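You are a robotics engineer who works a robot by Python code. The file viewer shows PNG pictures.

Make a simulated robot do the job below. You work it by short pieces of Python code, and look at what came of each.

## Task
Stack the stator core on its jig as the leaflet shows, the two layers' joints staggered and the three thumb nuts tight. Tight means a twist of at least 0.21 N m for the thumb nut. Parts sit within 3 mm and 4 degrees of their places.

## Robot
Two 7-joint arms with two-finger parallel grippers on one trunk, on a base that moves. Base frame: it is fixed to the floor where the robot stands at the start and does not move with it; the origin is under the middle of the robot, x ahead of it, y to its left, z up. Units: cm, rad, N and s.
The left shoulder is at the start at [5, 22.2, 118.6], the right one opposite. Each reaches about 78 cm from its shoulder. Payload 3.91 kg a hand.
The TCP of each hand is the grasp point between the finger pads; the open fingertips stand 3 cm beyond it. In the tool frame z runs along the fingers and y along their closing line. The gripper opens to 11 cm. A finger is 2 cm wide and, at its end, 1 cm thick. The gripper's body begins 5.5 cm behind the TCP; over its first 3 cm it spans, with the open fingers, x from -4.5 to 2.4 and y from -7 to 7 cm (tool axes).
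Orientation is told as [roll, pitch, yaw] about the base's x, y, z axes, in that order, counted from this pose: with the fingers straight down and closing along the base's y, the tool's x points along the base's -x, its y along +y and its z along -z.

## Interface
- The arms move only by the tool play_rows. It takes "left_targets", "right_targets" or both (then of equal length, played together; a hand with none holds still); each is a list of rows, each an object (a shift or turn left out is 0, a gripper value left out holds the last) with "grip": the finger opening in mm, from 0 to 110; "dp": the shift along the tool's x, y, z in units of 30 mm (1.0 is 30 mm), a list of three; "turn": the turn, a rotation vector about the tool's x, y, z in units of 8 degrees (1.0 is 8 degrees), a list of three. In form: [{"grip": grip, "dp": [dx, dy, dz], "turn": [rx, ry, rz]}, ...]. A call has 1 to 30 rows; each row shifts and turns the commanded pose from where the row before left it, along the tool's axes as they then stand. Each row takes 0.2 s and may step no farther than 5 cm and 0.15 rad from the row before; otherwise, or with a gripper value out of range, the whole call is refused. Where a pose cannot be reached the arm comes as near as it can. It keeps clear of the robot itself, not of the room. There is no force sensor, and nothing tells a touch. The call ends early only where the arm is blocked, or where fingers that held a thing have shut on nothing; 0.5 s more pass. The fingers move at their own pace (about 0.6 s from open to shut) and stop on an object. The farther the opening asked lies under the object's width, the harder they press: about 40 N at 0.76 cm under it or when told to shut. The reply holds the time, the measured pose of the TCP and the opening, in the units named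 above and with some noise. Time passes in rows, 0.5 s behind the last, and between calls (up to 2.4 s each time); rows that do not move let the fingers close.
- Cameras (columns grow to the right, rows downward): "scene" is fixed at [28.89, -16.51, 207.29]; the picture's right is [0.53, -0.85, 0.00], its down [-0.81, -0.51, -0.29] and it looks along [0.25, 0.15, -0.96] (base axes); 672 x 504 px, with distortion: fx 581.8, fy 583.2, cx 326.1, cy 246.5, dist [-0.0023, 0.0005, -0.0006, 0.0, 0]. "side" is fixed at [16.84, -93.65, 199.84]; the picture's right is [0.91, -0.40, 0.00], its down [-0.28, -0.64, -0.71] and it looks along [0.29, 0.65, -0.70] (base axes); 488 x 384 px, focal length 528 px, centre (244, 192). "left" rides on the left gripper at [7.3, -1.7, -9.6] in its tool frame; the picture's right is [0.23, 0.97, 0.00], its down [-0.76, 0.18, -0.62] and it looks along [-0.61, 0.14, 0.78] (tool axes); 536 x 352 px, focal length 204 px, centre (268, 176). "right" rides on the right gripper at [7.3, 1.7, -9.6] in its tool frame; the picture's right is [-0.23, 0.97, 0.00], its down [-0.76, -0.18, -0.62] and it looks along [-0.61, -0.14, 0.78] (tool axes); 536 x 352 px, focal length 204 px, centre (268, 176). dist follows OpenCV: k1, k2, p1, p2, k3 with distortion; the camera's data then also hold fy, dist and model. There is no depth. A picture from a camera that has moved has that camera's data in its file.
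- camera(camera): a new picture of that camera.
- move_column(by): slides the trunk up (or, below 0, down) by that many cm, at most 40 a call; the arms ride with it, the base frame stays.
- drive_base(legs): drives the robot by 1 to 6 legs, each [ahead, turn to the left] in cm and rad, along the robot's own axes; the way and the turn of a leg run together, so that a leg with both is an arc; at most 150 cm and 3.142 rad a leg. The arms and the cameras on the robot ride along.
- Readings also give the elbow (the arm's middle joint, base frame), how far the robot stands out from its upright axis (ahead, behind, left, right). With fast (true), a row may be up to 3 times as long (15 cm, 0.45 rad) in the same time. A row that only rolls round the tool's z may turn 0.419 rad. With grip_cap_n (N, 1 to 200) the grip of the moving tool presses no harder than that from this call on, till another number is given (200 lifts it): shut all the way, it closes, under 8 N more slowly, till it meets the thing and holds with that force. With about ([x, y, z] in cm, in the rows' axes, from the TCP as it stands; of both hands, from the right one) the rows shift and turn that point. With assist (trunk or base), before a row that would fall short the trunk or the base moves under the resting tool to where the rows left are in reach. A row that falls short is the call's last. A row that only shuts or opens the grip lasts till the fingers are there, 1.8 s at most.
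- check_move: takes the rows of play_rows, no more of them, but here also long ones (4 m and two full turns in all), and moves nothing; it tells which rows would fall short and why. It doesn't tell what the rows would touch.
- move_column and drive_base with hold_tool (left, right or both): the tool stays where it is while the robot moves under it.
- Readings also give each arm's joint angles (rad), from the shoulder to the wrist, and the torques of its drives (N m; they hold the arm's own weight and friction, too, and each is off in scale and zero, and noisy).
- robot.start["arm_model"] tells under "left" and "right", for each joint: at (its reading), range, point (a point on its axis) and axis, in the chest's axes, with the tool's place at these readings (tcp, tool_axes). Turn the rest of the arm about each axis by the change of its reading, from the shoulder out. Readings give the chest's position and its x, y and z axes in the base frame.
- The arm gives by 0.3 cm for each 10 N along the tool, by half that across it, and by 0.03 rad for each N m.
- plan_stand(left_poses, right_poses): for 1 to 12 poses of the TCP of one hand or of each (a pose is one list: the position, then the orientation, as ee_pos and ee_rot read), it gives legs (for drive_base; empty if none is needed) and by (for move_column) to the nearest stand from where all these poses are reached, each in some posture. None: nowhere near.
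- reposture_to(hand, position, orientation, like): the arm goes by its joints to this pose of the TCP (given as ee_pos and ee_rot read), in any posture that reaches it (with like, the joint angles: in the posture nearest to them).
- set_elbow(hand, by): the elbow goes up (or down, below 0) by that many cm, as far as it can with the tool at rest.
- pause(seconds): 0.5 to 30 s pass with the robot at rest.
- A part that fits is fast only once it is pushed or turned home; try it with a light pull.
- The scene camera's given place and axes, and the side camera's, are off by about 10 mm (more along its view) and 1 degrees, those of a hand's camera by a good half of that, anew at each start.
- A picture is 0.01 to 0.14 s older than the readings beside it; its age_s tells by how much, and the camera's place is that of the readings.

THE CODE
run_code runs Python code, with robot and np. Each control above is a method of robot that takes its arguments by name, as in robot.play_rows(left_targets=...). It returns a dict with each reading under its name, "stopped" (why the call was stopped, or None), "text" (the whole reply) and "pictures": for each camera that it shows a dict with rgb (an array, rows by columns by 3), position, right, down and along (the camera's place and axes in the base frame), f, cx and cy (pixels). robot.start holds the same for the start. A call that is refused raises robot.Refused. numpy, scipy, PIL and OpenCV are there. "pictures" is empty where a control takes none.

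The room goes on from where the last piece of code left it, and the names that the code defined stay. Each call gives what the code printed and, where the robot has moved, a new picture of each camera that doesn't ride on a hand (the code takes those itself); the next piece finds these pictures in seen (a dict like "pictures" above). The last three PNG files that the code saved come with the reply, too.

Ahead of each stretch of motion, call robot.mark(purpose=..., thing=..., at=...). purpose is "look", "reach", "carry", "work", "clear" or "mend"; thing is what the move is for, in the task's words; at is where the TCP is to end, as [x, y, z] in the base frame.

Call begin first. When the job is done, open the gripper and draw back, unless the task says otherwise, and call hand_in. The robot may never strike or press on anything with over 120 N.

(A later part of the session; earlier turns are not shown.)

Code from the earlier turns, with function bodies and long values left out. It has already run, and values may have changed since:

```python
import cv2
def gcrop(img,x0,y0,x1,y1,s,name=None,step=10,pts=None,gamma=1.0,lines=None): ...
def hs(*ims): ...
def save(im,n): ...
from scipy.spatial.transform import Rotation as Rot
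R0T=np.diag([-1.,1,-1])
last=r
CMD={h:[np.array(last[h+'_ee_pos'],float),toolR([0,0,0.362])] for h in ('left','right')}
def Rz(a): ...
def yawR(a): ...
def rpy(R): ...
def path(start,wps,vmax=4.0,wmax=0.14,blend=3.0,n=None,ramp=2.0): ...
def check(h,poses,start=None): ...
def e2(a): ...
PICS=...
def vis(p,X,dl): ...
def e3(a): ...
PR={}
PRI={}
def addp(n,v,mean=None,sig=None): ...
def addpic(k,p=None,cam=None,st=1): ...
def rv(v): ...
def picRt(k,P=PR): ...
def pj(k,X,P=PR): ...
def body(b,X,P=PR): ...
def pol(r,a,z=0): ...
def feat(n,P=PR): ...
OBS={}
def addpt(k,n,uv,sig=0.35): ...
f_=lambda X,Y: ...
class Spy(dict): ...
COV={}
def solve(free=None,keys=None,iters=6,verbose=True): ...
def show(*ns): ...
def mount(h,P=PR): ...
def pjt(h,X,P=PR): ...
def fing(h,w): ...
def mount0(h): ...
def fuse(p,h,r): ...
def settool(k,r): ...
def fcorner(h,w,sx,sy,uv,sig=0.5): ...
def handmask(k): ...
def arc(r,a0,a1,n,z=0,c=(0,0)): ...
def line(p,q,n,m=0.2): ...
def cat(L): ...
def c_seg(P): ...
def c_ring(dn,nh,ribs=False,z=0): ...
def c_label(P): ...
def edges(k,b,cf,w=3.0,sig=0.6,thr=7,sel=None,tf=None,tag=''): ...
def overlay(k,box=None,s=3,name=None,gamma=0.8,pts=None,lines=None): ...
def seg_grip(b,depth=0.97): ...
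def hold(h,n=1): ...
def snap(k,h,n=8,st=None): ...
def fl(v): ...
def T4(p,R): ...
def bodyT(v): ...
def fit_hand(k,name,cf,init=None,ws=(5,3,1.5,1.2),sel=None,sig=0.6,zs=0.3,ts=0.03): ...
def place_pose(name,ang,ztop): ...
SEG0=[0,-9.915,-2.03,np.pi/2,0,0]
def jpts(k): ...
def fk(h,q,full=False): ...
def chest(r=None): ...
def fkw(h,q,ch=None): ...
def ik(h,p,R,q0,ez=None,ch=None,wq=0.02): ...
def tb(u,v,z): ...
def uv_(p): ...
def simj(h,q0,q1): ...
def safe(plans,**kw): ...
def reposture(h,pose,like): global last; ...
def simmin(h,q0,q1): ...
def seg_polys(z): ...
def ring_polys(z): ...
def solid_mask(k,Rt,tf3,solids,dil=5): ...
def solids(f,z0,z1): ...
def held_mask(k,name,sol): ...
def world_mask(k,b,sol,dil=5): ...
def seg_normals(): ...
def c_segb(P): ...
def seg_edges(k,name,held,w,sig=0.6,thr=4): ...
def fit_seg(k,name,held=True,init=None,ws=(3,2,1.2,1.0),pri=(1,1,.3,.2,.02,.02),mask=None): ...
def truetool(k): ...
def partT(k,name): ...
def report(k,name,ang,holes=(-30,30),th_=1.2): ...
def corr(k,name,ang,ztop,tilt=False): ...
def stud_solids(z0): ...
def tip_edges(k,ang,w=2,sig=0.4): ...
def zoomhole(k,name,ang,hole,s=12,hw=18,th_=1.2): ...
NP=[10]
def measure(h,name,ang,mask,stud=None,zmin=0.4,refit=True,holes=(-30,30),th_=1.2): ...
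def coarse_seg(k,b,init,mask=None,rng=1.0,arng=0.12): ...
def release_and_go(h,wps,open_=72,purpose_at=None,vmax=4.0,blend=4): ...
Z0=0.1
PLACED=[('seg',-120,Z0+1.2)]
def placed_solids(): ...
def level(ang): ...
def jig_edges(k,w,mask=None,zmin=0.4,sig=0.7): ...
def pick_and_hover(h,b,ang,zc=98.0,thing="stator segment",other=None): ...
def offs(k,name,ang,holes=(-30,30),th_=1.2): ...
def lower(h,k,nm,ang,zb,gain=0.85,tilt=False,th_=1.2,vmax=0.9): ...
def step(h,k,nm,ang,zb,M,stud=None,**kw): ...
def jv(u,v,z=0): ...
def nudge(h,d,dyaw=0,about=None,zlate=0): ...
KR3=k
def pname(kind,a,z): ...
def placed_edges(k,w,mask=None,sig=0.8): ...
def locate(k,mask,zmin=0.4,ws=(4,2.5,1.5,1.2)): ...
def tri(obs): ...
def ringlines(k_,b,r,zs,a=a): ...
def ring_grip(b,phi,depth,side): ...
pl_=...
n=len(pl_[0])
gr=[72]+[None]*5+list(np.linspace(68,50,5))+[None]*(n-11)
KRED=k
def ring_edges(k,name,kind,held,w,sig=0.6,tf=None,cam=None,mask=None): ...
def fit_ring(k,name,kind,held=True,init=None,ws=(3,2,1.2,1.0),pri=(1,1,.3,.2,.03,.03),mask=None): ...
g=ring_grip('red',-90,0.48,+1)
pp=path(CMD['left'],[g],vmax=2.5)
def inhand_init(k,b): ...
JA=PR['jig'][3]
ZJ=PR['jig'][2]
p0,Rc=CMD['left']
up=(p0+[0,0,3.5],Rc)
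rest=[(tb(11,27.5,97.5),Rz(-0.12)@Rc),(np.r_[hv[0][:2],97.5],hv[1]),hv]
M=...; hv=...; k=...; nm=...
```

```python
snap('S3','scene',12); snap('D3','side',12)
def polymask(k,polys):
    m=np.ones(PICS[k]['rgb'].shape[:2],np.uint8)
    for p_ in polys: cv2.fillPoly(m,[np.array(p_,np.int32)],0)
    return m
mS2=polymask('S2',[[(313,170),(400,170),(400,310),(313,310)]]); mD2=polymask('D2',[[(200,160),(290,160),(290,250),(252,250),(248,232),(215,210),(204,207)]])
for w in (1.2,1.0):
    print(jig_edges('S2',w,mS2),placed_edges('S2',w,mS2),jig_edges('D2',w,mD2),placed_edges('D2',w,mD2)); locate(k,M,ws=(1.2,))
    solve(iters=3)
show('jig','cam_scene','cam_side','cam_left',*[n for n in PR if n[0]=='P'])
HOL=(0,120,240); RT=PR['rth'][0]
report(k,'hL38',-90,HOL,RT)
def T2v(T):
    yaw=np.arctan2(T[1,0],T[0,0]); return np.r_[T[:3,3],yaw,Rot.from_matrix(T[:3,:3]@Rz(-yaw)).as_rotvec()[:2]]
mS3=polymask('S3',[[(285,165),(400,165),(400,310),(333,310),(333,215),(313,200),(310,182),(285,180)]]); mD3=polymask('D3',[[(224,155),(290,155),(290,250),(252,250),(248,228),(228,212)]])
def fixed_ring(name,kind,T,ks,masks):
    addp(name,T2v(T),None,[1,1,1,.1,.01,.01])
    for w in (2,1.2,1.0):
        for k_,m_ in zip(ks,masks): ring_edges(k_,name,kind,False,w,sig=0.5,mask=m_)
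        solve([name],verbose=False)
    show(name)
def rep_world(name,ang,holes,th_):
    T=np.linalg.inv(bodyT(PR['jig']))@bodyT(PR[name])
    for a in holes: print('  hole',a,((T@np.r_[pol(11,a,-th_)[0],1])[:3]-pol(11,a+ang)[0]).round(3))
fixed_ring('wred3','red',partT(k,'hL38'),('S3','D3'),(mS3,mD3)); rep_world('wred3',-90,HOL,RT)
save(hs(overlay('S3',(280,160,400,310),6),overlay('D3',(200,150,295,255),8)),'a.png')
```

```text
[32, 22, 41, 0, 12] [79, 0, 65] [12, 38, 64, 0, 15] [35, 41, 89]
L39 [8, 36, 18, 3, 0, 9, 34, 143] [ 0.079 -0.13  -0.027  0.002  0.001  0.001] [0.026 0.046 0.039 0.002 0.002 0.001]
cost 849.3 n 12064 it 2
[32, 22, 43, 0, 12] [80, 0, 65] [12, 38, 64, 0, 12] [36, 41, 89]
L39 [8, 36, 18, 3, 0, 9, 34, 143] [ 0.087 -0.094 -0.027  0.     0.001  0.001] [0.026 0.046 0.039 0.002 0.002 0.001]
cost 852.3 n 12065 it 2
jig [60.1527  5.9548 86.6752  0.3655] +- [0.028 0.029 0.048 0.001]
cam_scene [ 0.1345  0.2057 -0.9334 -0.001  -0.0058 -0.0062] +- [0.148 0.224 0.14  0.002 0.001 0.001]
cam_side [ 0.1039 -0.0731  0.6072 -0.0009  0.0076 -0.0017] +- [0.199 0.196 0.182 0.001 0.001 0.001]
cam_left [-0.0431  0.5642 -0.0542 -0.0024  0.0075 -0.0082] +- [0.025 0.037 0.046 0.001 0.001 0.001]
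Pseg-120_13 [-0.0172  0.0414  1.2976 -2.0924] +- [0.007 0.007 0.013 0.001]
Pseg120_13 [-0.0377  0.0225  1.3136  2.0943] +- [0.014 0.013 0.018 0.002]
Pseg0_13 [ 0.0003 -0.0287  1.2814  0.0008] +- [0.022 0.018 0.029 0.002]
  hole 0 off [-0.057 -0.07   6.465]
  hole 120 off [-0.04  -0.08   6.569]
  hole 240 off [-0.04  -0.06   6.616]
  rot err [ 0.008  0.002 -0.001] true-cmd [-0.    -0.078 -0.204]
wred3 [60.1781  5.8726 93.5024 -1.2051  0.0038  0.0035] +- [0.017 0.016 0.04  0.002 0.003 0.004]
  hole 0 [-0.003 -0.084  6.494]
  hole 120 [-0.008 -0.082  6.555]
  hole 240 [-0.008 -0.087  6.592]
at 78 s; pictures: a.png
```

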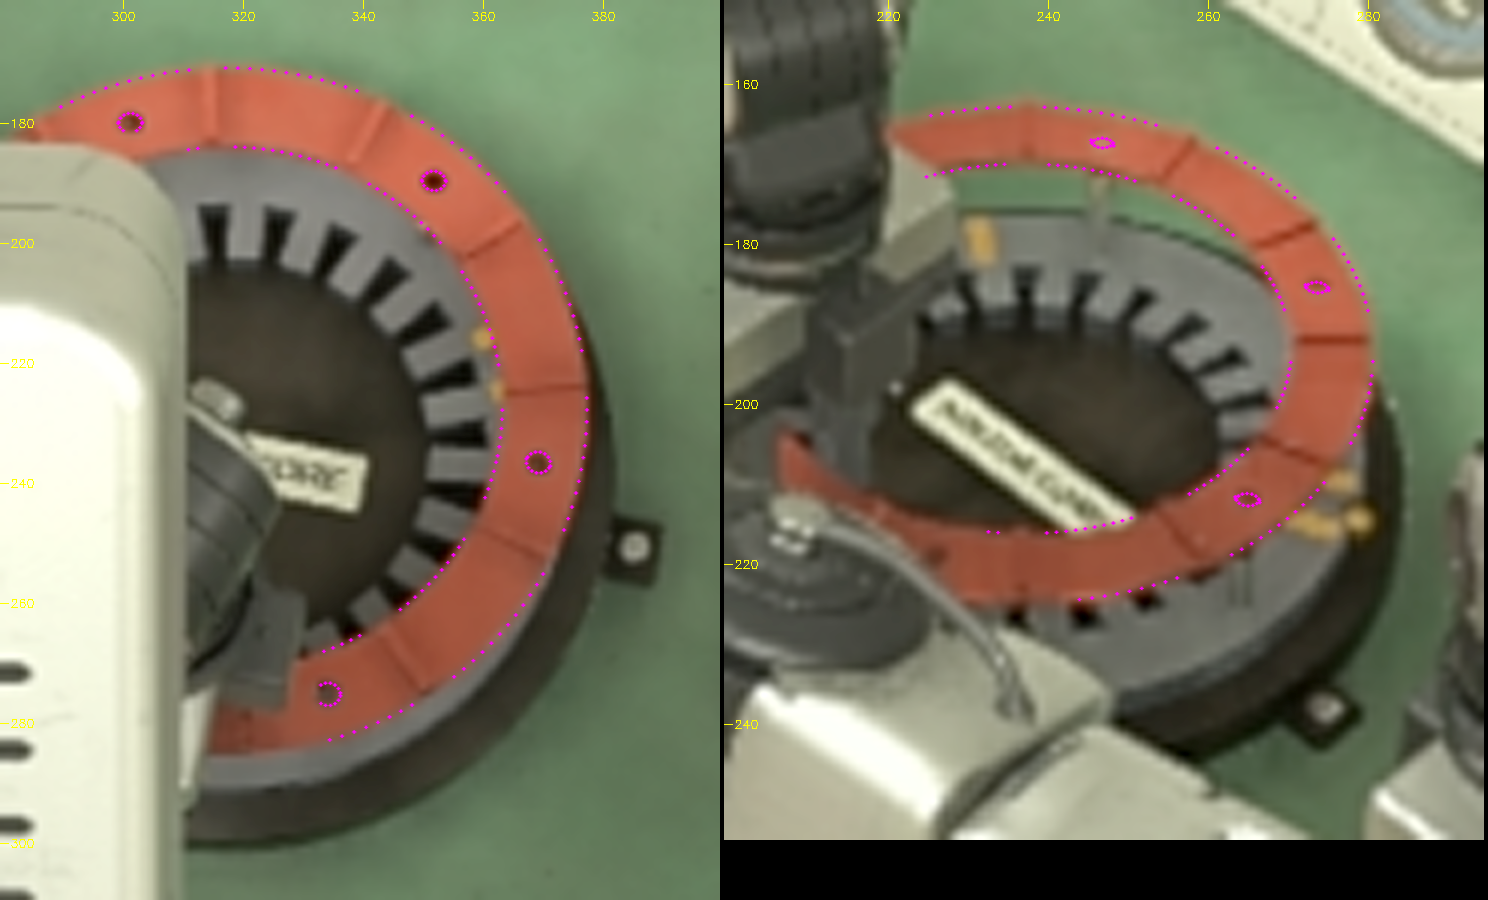

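```python
def rmeasure(h,nm,kind,ang,M,holes=HOL):
    th_=PR['rth' if kind=='red' else 'bth'][0]
    k=h[0].upper()+str(NP[0]); NP[0]+=1; snap(k,h); locate(k,M)
    ztop=(np.linalg.inv(bodyT(PR['jig']))@partT(k,nm))[2,3]
    fit_ring(k,'h'+k,kind,True,PR[nm],ws=(3,2,1.2),mask=world_mask(k,'jig',stud_solids(ztop),3) if ztop<6.0 else None)
    d=PR['h'+k]-PR[nm]
    if abs(d[5])>0.008 or abs(d[4])>0.009 or abs(d[3])>0.004: nm='h'+k; print('  shifted in hand')
    report(k,nm,ang,holes,th_); return k,nm,offs(k,nm,ang,holes,th_)
def rstep(h,k,nm,kind,ang,zb,M,**kw):
    th_=PR['rth' if kind=='red' else 'bth'][0]
    lower(h,k,nm,ang,zb,th_=th_,**kw); return rmeasure(h,nm,kind,ang,M)
nm='hL38'
k,nm,o=rstep('left',k,nm,'red',-90,5.85,M,gain=0.85,tilt=True,vmax=0.4)
save(zoomhole(k,nm,150,240),'a.png')
```

```text
left t 79.0 pos [49.94, 2.04, 95.44] rot [0.001, -0.003, -1.205] err [ 0.02  0.05 -0.06] [-0.003  0.001 -0.001] w 2.92 
   q [1.297, 0.265, -1.504, 2.182, 1.346, -1.714, 0.323] tau [9.42, -0.36, 5.77, 1.3, -0.06, -0.03, -0.01] chest z 118.52
L40 [8, 36, 17, 3, 0, 8, 34, 138] [-0.    -0.049  0.016  0.     0.001  0.001] [0.024 0.046 0.038 0.002 0.001 0.001]
hL40 (72, 33) rms px 0.26 [-0.0827 10.979  -2.46   -0.0008 -0.0045 -0.0057] [0.0095 0.0202 0.0366 0.0014 0.0028 0.0027]
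  hole 0 off [ 0.055 -0.032  6.101]
  hole 120 off [ 0.047 -0.028  6.   ]
  hole 240 off [ 0.047 -0.037  5.989]
  rot err [-0.006 -0.001  0.001] true-cmd [ 0.053 -0.066 -0.029]
at 79 s; pictures: scene, side, a.png
```

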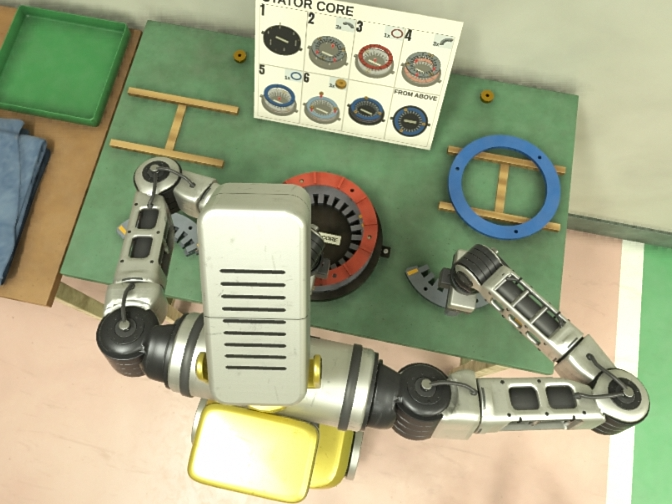

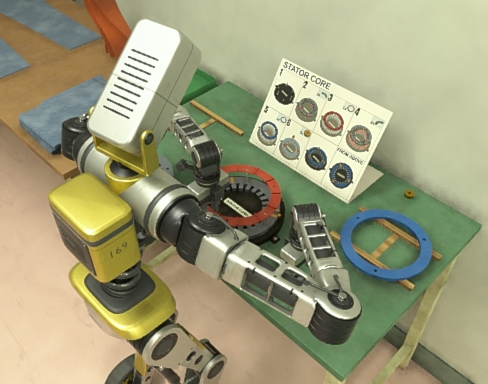

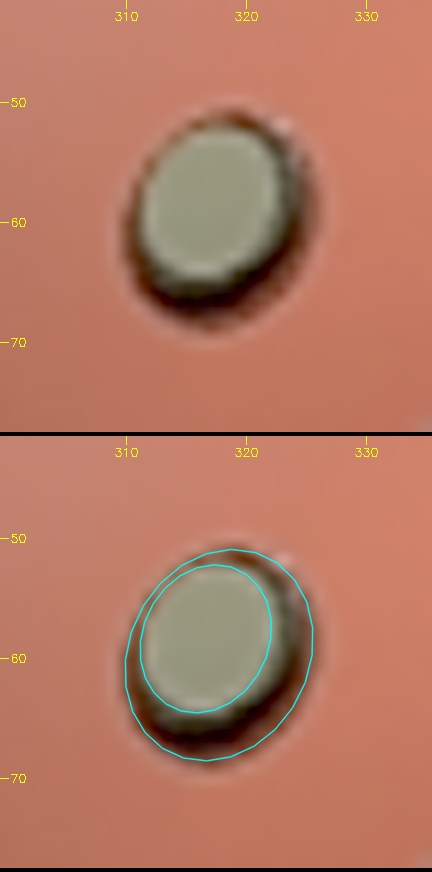

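```python
k,nm,o=rstep('left',k,nm,'red',-90,5.6,M,gain=0.6,vmax=0.4)
if o[:,2].max()<5.85:
    k,nm,o=rstep('left',k,nm,'red',-90,4.05,M,gain=0.7,tilt=True)
```

```text
left t 80.0 pos [49.93, 1.94, 95.04] rot [0.001, -0.001, -1.206] err [ 0.05 -0.06 -0.04] [-0.002  0.002 -0.002] w 2.92 
   q [1.288, 0.265, -1.517, 2.18, 1.332, -1.709, 0.321] tau [9.53, -0.25, 5.65, 1.84, 0.03, 0.09, -0.03] chest z 118.52
L41 [7, 36, 15, 4, 0, 6, 40, 135] [-0.047 -0.044 -0.119 -0.     0.     0.002] [0.022 0.043 0.036 0.002 0.001 0.001]
hL41 (66, 30) rms px 0.24 [-0.0854 10.9954 -2.4743 -0.0017 -0.0043 -0.0068] [0.0117 0.0276 0.0414 0.0035 0.0029 0.0028]
  hole 0 off [-0.021 -0.049  5.53 ]
  hole 120 off [-0.024 -0.047  5.461]
  hole 240 off [-0.024 -0.051  5.444]
  rot err [-0.005 -0.001  0.   ] true-cmd [ 0.027 -0.121 -0.16 ]
left t 81.3 pos [50.03, 2.12, 93.76] rot [0.001, -0.003, -1.206] err [0.14 0.09 0.1 ] [-0.006 -0.001 -0.002] w 2.92 
   q [1.267, 0.278, -1.545, 2.173, 1.295, -1.686, 0.305] tau [9.44, 0.14, 5.46, 1.61, -0.09, -0.34, 0.06] chest z 118.52
L42 [8, 36, 9, 1, 0, 0, 55, 131] [-0.048 -0.058 -0.123  0.     0.     0.   ] [0.018 0.039 0.035 0.002 0.001 0.001]
hL42 (67, 30) rms px 0.25 [-0.0859 11.007  -2.4972 -0.0023 -0.0019 -0.0052] [0.0116 0.0275 0.0414 0.0034 0.003  0.0027]
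  hole 0 off [0.062 0.042 4.275]
  hole 120 off [0.075 0.033 4.152]
  hole 240 off [0.075 0.049 4.157]
  rot err [-0.007  0.    -0.001] true-cmd [ 0.072 -0.016 -0.012]
at 81 s; pictures: scene, side
```

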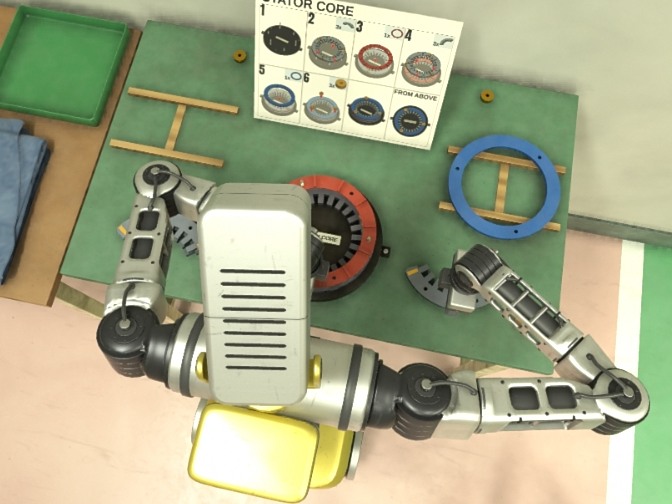

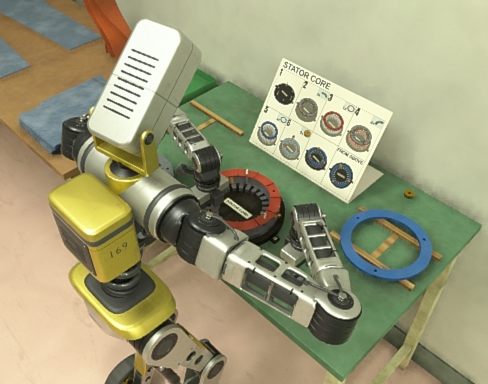

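```python
k,nm,o=rstep('left',k,nm,'red',-90,3.97,M,gain=0.75,vmax=0.4)
if np.linalg.norm(o[:,:2],axis=1).max()<0.055:
    k,nm,o=rstep('left',k,nm,'red',-90,3.68,M,gain=0.4,vmax=0.4)
```

```text
left t 82.1 pos [49.86, 2.0, 93.42] rot [0.0, -0.001, -1.206] err [ 0.01  0.02 -0.01] [-0.005  0.001 -0.002] w 2.92 
   q [1.262, 0.278, -1.552, 2.171, 1.286, -1.682, 0.305] tau [9.82, -0.54, 5.8, 1.36, 0.01, -0.18, 0.05] chest z 118.52
L43 [6, 36, 9, 1, 0, 0, 58, 128] [ 0.029  0.034 -0.045 -0.    -0.     0.001] [0.018 0.037 0.035 0.002 0.001 0.001]
hL43 (69, 30) rms px 0.24 [-0.0818 10.9989 -2.4896 -0.0009 -0.0025 -0.0051] [0.0097 0.0247 0.0401 0.0017 0.0029 0.0027]
  hole 0 off [-0.004  0.071  4.015]
  hole 120 off [0.012 0.062 3.924]
  hole 240 off [0.012 0.08  3.922]
  rot err [-0.006 -0.    -0.001] true-cmd [ 0.038  0.038 -0.029]
at 82 s; pictures: scene, side
```

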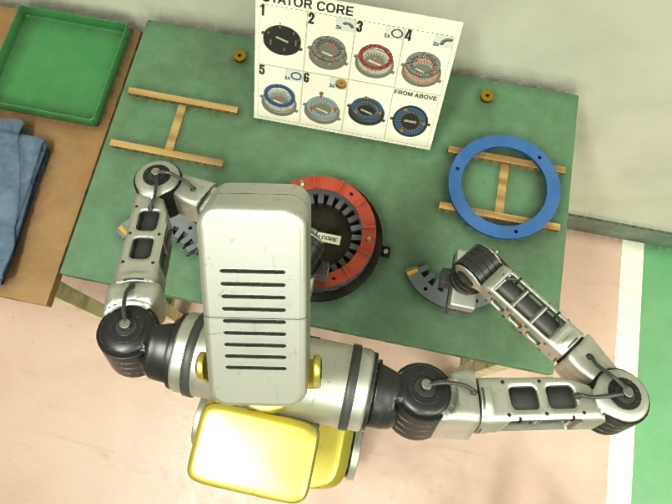

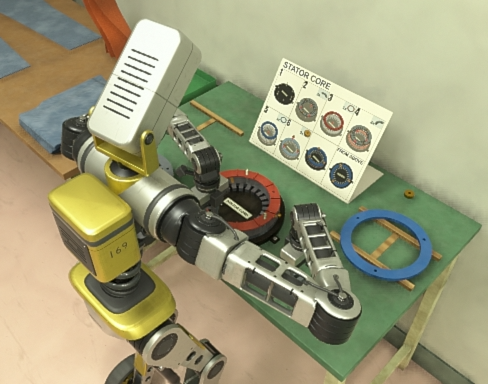

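```python
nudge('left',jv(-0.005,-0.07,0),zlate=-0.16)
k,nm,o=rmeasure('left',nm,'red',-90,M)
```

```text
left t 82.8 pos [49.89, 2.05, 93.29] rot [0.004, 0.002, -1.206] err [0.02 0.14 0.02] [-0.001 -0.002 -0.002] w 2.92 
   q [1.262, 0.269, -1.553, 2.166, 1.285, -1.686, 0.309] tau [9.59, -0.19, 5.09, 1.55, 0.05, 0.07, -0.07] chest z 118.53
L44 [8, 36, 8, 2, 0, 0, 61, 130] [ 0.046 -0.104  0.006 -0.001  0.     0.001] [0.017 0.036 0.033 0.002 0.001 0.001]
hL44 (67, 29) rms px 0.23 [-0.0816 10.9998 -2.4884 -0.0013 -0.0022 -0.0045] [0.0117 0.0295 0.0435 0.0035 0.003  0.0027]
  hole 0 off [ 0.029 -0.059  3.961]
  hole 120 off [ 0.018 -0.052  3.923]
  hole 240 off [ 0.018 -0.065  3.873]
  rot err [-0.004 -0.003  0.001] true-cmd [ 0.08  -0.034  0.068]
at 83 s; pictures: scene, side
```

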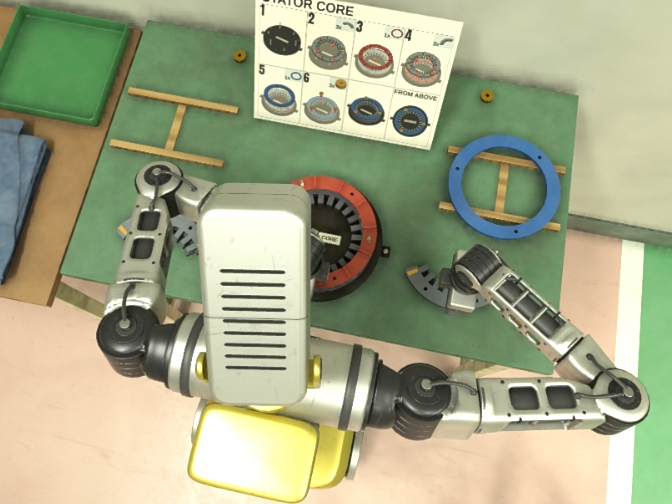

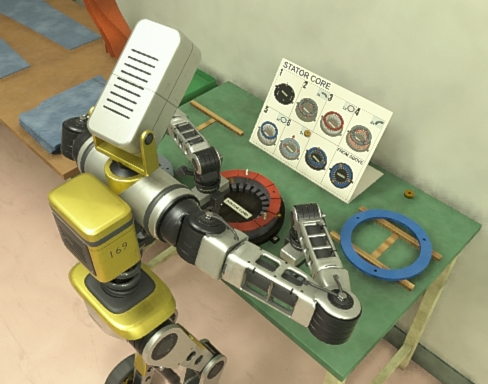

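```python
p,R=CMD['left']
safe({'left':([(p+jv(0,0.01,-0.08),R),(p+jv(-0.012,0.04,-0.12),R)],None)})
k,nm,o=rmeasure('left',nm,'red',-90,M)
```

```text
left t 83.4 pos [49.88, 2.05, 93.26] rot [0.009, 0.003, -1.207] err [0.04 0.11 0.11] [ 0.002 -0.006 -0.003] w 2.92 
   q [1.262, 0.269, -1.555, 2.168, 1.279, -1.686, 0.312] tau [8.94, 0.17, 3.9, 1.51, 0.25, -0.33, 0.04] chest z 118.53
L45 [6, 36, 7, 1, 0, 0, 60, 128] [ 0.042 -0.116  0.005 -0.001  0.001  0.002] [0.017 0.037 0.035 0.002 0.001 0.001]
hL45 (66, 29) rms px 0.21 [-0.0793 10.9925 -2.4716 -0.0022 -0.0025 -0.0037] [0.0117 0.0295 0.0435 0.0035 0.003  0.0028]
  hole 0 off [ 0.023 -0.054  3.94 ]
  hole 120 off [ 0.02  -0.052  3.955]
  hole 240 off [ 0.02  -0.056  3.843]
  rot err [-0.003 -0.006  0.   ] true-cmd [ 0.095 -0.065  0.146]
at 83 s; pictures: scene, side
```

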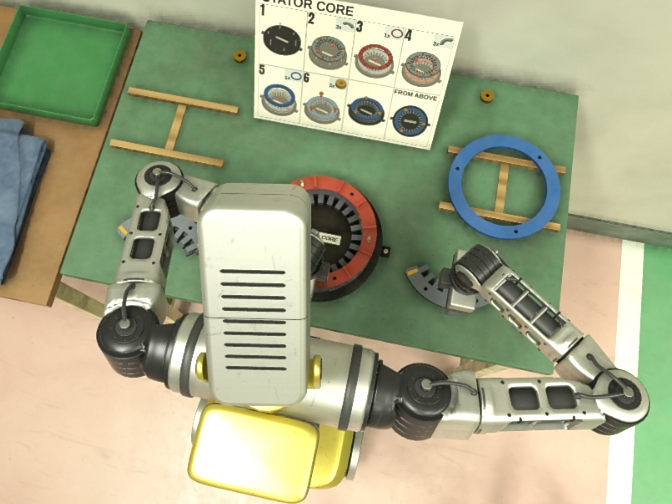

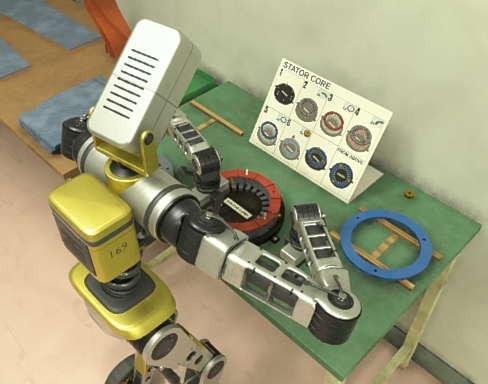

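```python
p,R=CMD['left']
safe({'left':([(p+jv(-0.02,0.045,0),R),(p+jv(-0.04,0.09,0),R)],None)})
k,nm,o=rmeasure('left',nm,'red',-90,M)
```

```text
left t 83.9 pos [49.91, 1.97, 93.16] rot [0.0, 0.003, -1.204] err [ 0.14 -0.04  0.01] [-0.001  0.002 -0.   ] w 2.92 
   q [1.258, 0.272, -1.557, 2.168, 1.281, -1.682, 0.309] tau [9.29, -1.53, 5.73, 2.0, 0.28, -0.08, 0.09] chest z 118.52
L46 [6, 36, 7, 0, 0, 0, 64, 127] [-0.028 -0.012 -0.081 -0.     0.     0.   ] [0.017 0.036 0.035 0.002 0.001 0.001]
hL46 (65, 28) rms px 0.2 [-0.0704 10.9925 -2.4576 -0.002  -0.0009 -0.0039] [0.0116 0.0277 0.0417 0.0035 0.003  0.0027]
  hole 0 off [-0.021  0.056  3.615]
  hole 120 off [-0.042  0.068  3.587]
  hole 240 off [-0.042  0.044  3.598]
  rot err [-0.001  0.001  0.001] true-cmd [ 0.094 -0.059 -0.096]
at 84 s; pictures: scene, side
```

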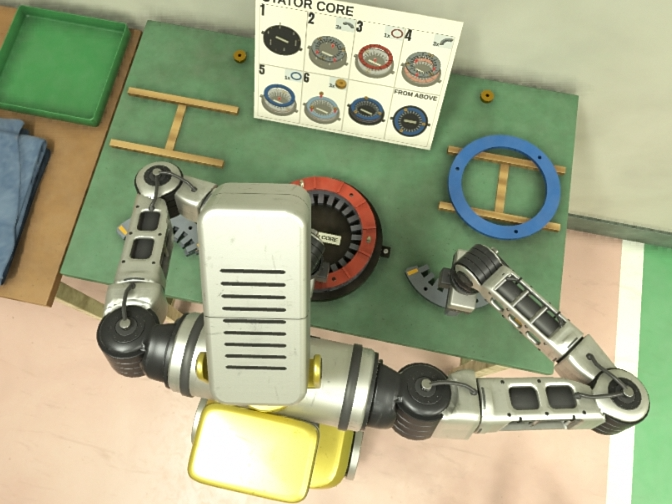

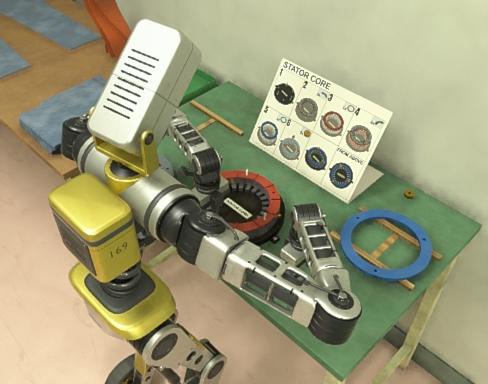

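```python
k,nm,o=rstep('left',k,nm,'red',-90,2.68,M,gain=0.85,vmax=0.6)
```

```text
left t 85.2 pos [49.82, 2.0, 92.17] rot [0.002, 0.003, -1.204] err [ 0.    0.01 -0.05] [-0.     0.     0.001] w 2.92 
   q [1.243, 0.276, -1.578, 2.159, 1.253, -1.669, 0.302] tau [9.12, -0.6, 5.45, 1.69, 0.02, -0.01, -0.01] chest z 118.52
L47 [6, 37, 2, 0, 0, 0, 66, 88] [ 0.041 -0.032  0.002 -0.     0.001  0.002] [0.019 0.033 0.034 0.002 0.001 0.001]
hL47 (62, 30) rms px 0.18 [-0.0676 11.0023 -2.4858 -0.0053 -0.0001 -0.0034] [0.0118 0.0275 0.0429 0.0033 0.0031 0.0027]
  shifted in hand
  hole 0 off [-0.07   0.006  2.765]
  hole 120 off [-0.009 -0.028  2.77 ]
  hole 240 off [-0.009  0.041  2.757]
  rot err [-0.    -0.001 -0.004] true-cmd [ 0.063 -0.062 -0.027]
at 85 s; pictures: scene, side
```

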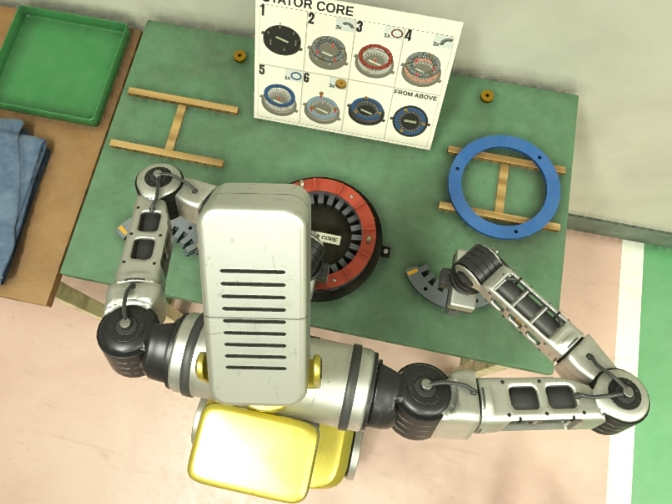

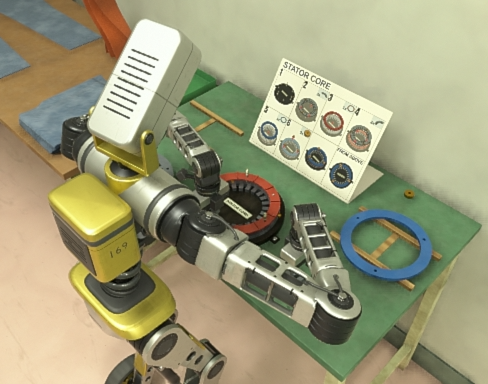

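```python
nm='hL38'
k,nm,o=rstep('left',k,nm,'red',-90,1.58,M,gain=0.4,vmax=0.6)
if o[:,2].max()<1.85:
    robot.mark(purpose="clear",thing="red spacer ring",at=fl(CMD['left'][0]+[0,0,7]))
    safe({'left':(hold('left'),[45])})
    T=partT(k,nm); k='L%d'%NP[0]; NP[0]+=1; snap(k,'left'); PLACED.append(('red',-90,Z0+1.8))
    locate(k,None); v=T2v(T); v[2]=PR['jig'][2]+1.57
    fit_ring(k,'wred','red',False,v,ws=(5,3,2,1.2),mask=world_mask(k,'jig',stud_solids(1.5),3)); rep_world('wred',-90,HOL,RT)
overlay(k,(136,0,536,260),3.5,'a.png');
```

```text
left t 86.2 pos [49.75, 2.0, 91.26] rot [0.0, 0.003, -1.204] err [-0.08  0.01  0.21] [-0.001  0.002  0.001] w 2.92 
   q [1.225, 0.278, -1.599, 2.145, 1.227, -1.651, 0.291] tau [8.06, -1.06, 4.27, 1.3, -0.21, 0.1, 0.04] chest z 118.54
L48 [6, 37, 0, 0, 0, 0, 65, 72] [ 0.075 -0.032 -0.058  0.     0.     0.001] [0.018 0.03  0.031 0.002 0.001 0.001]
hL48 (61, 27) rms px 0.18 [-0.0724 11.0105 -2.4919 -0.0057 -0.0002 -0.0031] [0.0119 0.0295 0.0447 0.0035 0.0032 0.0028]
  shifted in hand
  hole 0 off [-0.07   0.009  1.729]
  hole 120 off [-0.009 -0.027  1.722]
  hole 240 off [-0.009  0.044  1.744]
  rot err [ 0.     0.001 -0.004] true-cmd [ 0.049 -0.07   0.135]
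left t 86.8 pos [49.73, 1.96, 91.26] rot [0.003, 0.0, -1.205] err [-0.1  -0.03  0.21] [-0.003 -0.002  0.   ] w 4.52 
   q [1.225, 0.278, -1.599, 2.15, 1.222, -1.651, 0.295] tau [8.8, -0.44, 3.94, 1.18, -0.15, -0.03, 0.03] chest z 118.53
L49 [7, 30, 28, 5, 0, 3, 64, 49] [ 0.081 -0.037 -0.059 -0.001  0.001  0.   ] [0.019 0.016 0.027 0.001 0.001 0.001]
wred (86, 42) rms px 0.15 [60.1255  5.9478 88.2683 -1.207  -0.      0.0011] [0.0087 0.01   0.0186 0.0026 0.0025 0.0016]
  hole 0 [-0.047  0.003  1.309]
  hole 120 [-0.019 -0.013  1.305]
  hole 240 [-0.019  0.019  1.325]
at 87 s; pictures: scene, side, a.png
```

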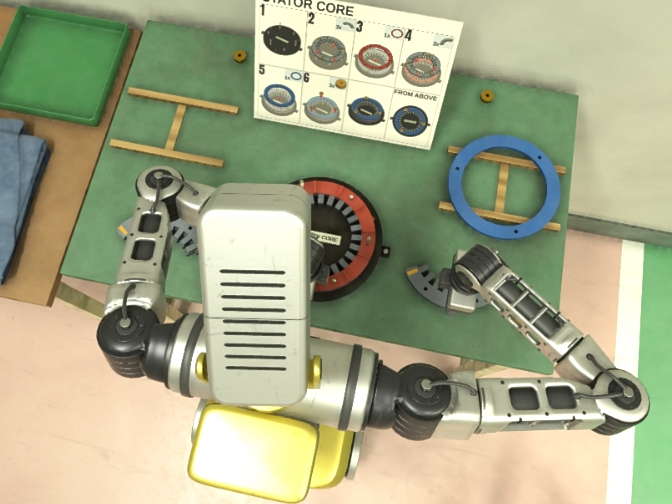

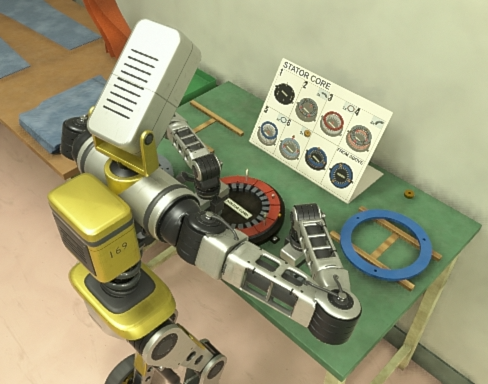

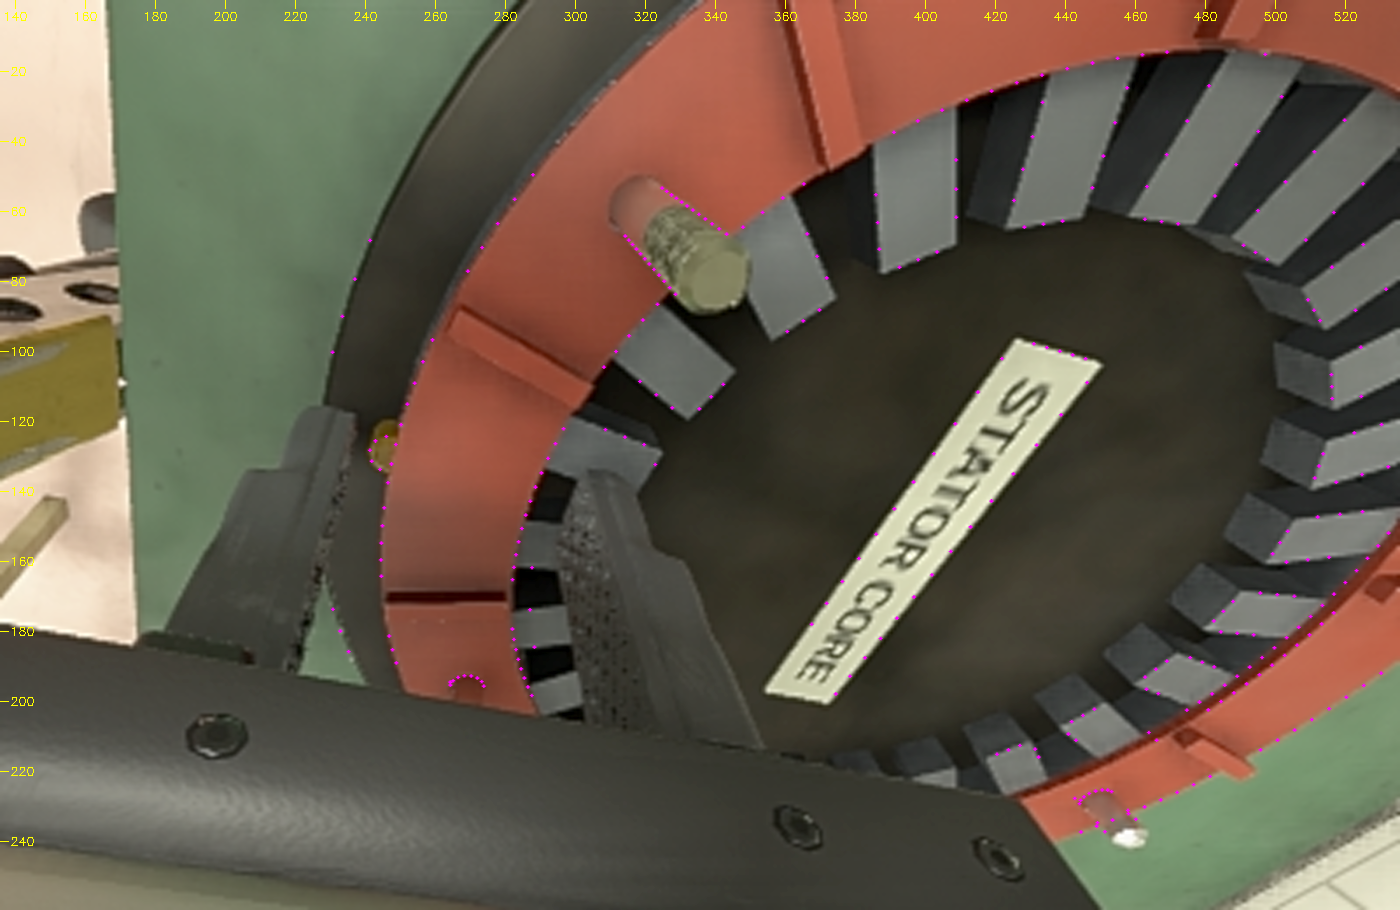

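```python
def seg_grip(b,depth=0.88):
    v=PR[b]; R=yawR(v[3]-np.pi/2); return np.r_[v[:2]+9.915*e2(v[3]),v[2]-depth+3.0]-R[:,0]*0.06,R
def nk(h): 
    k=h[0].upper()+str(NP[0]); NP[0]+=1; snap(k,h); return k
mk=polymask('S2',[[(128,205),(197,205),(197,270),(138,270)]])
v=coarse_seg('S2','SL2',PR['SL1']-[0,0,1.2,0],mask=mk); addp('SL2',v); gl=seg_grip('SL2'); print(gl[0],seg_grip('SL1')[0])
p0,Rc=CMD['left']
pL=path(CMD['left'],[(np.r_[p0[:2],98.5],yawR(rpy(Rc)[2])),(np.r_[gl[0][:2],97.5],gl[1]),(gl[0]+[0,0,4.5],gl[1])],blend=4); n=len(pL)
gL_=[None]*3+list(np.linspace(50,72,5))+[None]*(n-8)
g=seg_grip('SR3'); pR=path(CMD['right'],[g],vmax=2.0); pR=hold('right',n-len(pR)-2)+pR+[pR[-1]]*2
robot.mark(purpose="reach",thing="stator segment",at=fl(g[0]))
r=safe({'left':(pL,gL_),'right':(pR+[pR[-1]],[None]*n+[0])})
k=nk('left'); v=coarse_seg(k,'SL2',PR['SL2']); fit_seg(k,'SL2',held=False,init=v,ws=(3,2,1.5,1.0),pri=(1,1,.1,.2)); print(seg_grip('SL2')[0]); overlay(k,(100,0,436,230),2.5,'b.png')
def hover(h,ang,zc=98.0,thing="stator segment"):
    assert 5.0<last[h+'_grip_width']<5.3
    k=nk(h); nm='h'+k; fit_seg(k,nm,init=np.array(SEG0)-[0,0,.09,0,0,0],ws=(5,3,2,1.2,1.0),pri=(1,1,.3,.2,.01,.02)); M=PICS[k]['xmask'].copy()
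    hv=place_pose(nm,ang,PR['jig'][2]+6.55+1.2); hv=(hv[0],yawR(rpy(hv[1])[2])); p0,Rc=CMD[h]
    robot.mark(purpose="carry",thing=thing,at=fl(hv[0]-[0,0,6.5-level(ang)]))
    pp=path(CMD[h],[(np.r_[p0[:2],zc],Rc),(np.r_[hv[0][:2],zc],hv[1]),hv],vmax=3.5,blend=4,ramp=3)
    print(check(h,pp+[(hv[0]-[0,0,5],hv[1])]))
    safe({h:(pp,None)})
    k,nm=measure(h,nm,ang,M); return k,nm,PICS[k]['xmask'].copy()
k,nm,M=hover('right',180)
overlay(k,(0,0,400,230),3.5,'a.png',gamma=0.7);
```

```text
[44.352 34.467 89.318] [45.358 35.471 90.518]
left t 90.7 pos [44.4, 34.58, 93.78] rot [-0.002, 0.002, -1.261] err [ 0.05  0.11 -0.04] [ 0.001  0.003 -0.001] w 7.24 
   q [1.192, 1.431, -1.386, 2.204, 1.414, -1.45, -0.843] tau [6.22, 2.91, 5.5, 0.74, 0.08, -0.07, 0.02] chest z 118.5
right t 90.7 pos [64.36, -25.09, 88.08] rot [0.001, 0.003, 1.898] err [ 0.11 -0.08 -0.02] [-0.003 -0.    -0.001] w 5.16 
   q [1.068, 1.375, -1.492, 2.264, 1.223, -1.319, -0.604] tau [5.97, 4.06, 5.72, 1.3, -0.08, -0.02, 0.04] chest z 118.5
SL2 153 rms px 0.14 [35.7012 32.0025 87.1899  0.394 ] [0.009 0.012 0.017 0.001]
[44.88  35.753 89.31 ]
hR51 108 rms px 0.47 [ 0.1435 -9.9639 -1.9875  1.5896 -0.0243 -0.0238] [0.015 0.009 0.049 0.002 0.006 0.004]
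every row is in reach
right t 94.1 pos [50.83, 2.63, 96.56] rot [0.003, -0.002, 1.917] err [-0.03  0.13 -0.1 ] [ 0.001  0.004 -0.001] w 5.16 
   q [1.36, 0.239, -1.506, 2.129, 1.405, -1.689, 0.321] tau [11.85, -1.54, 8.12, 1.0, -0.1, -0.06, 0.06] chest z 118.4
R52 [11, 21, 36, 3, 0, 25, 0, 58] [-0.009 -0.078 -0.055 -0.    -0.    -0.001] [0.052 0.044 0.045 0.002 0.002 0.001]
hR52 108 rms px 0.21 [-0.0277 -9.9198 -2.0233  1.5735 -0.0075 -0.0045] [0.015 0.008 0.046 0.002 0.006 0.003]
  hole -30 off [0.068 0.099 6.517]
  hole 30 off [-0.124  0.101  6.468]
  rot err [ 0.004 -0.005 -0.018] true-cmd [-0.054  0.047 -0.193]
at 94 s; pictures: scene, side, b.png, a.png
```

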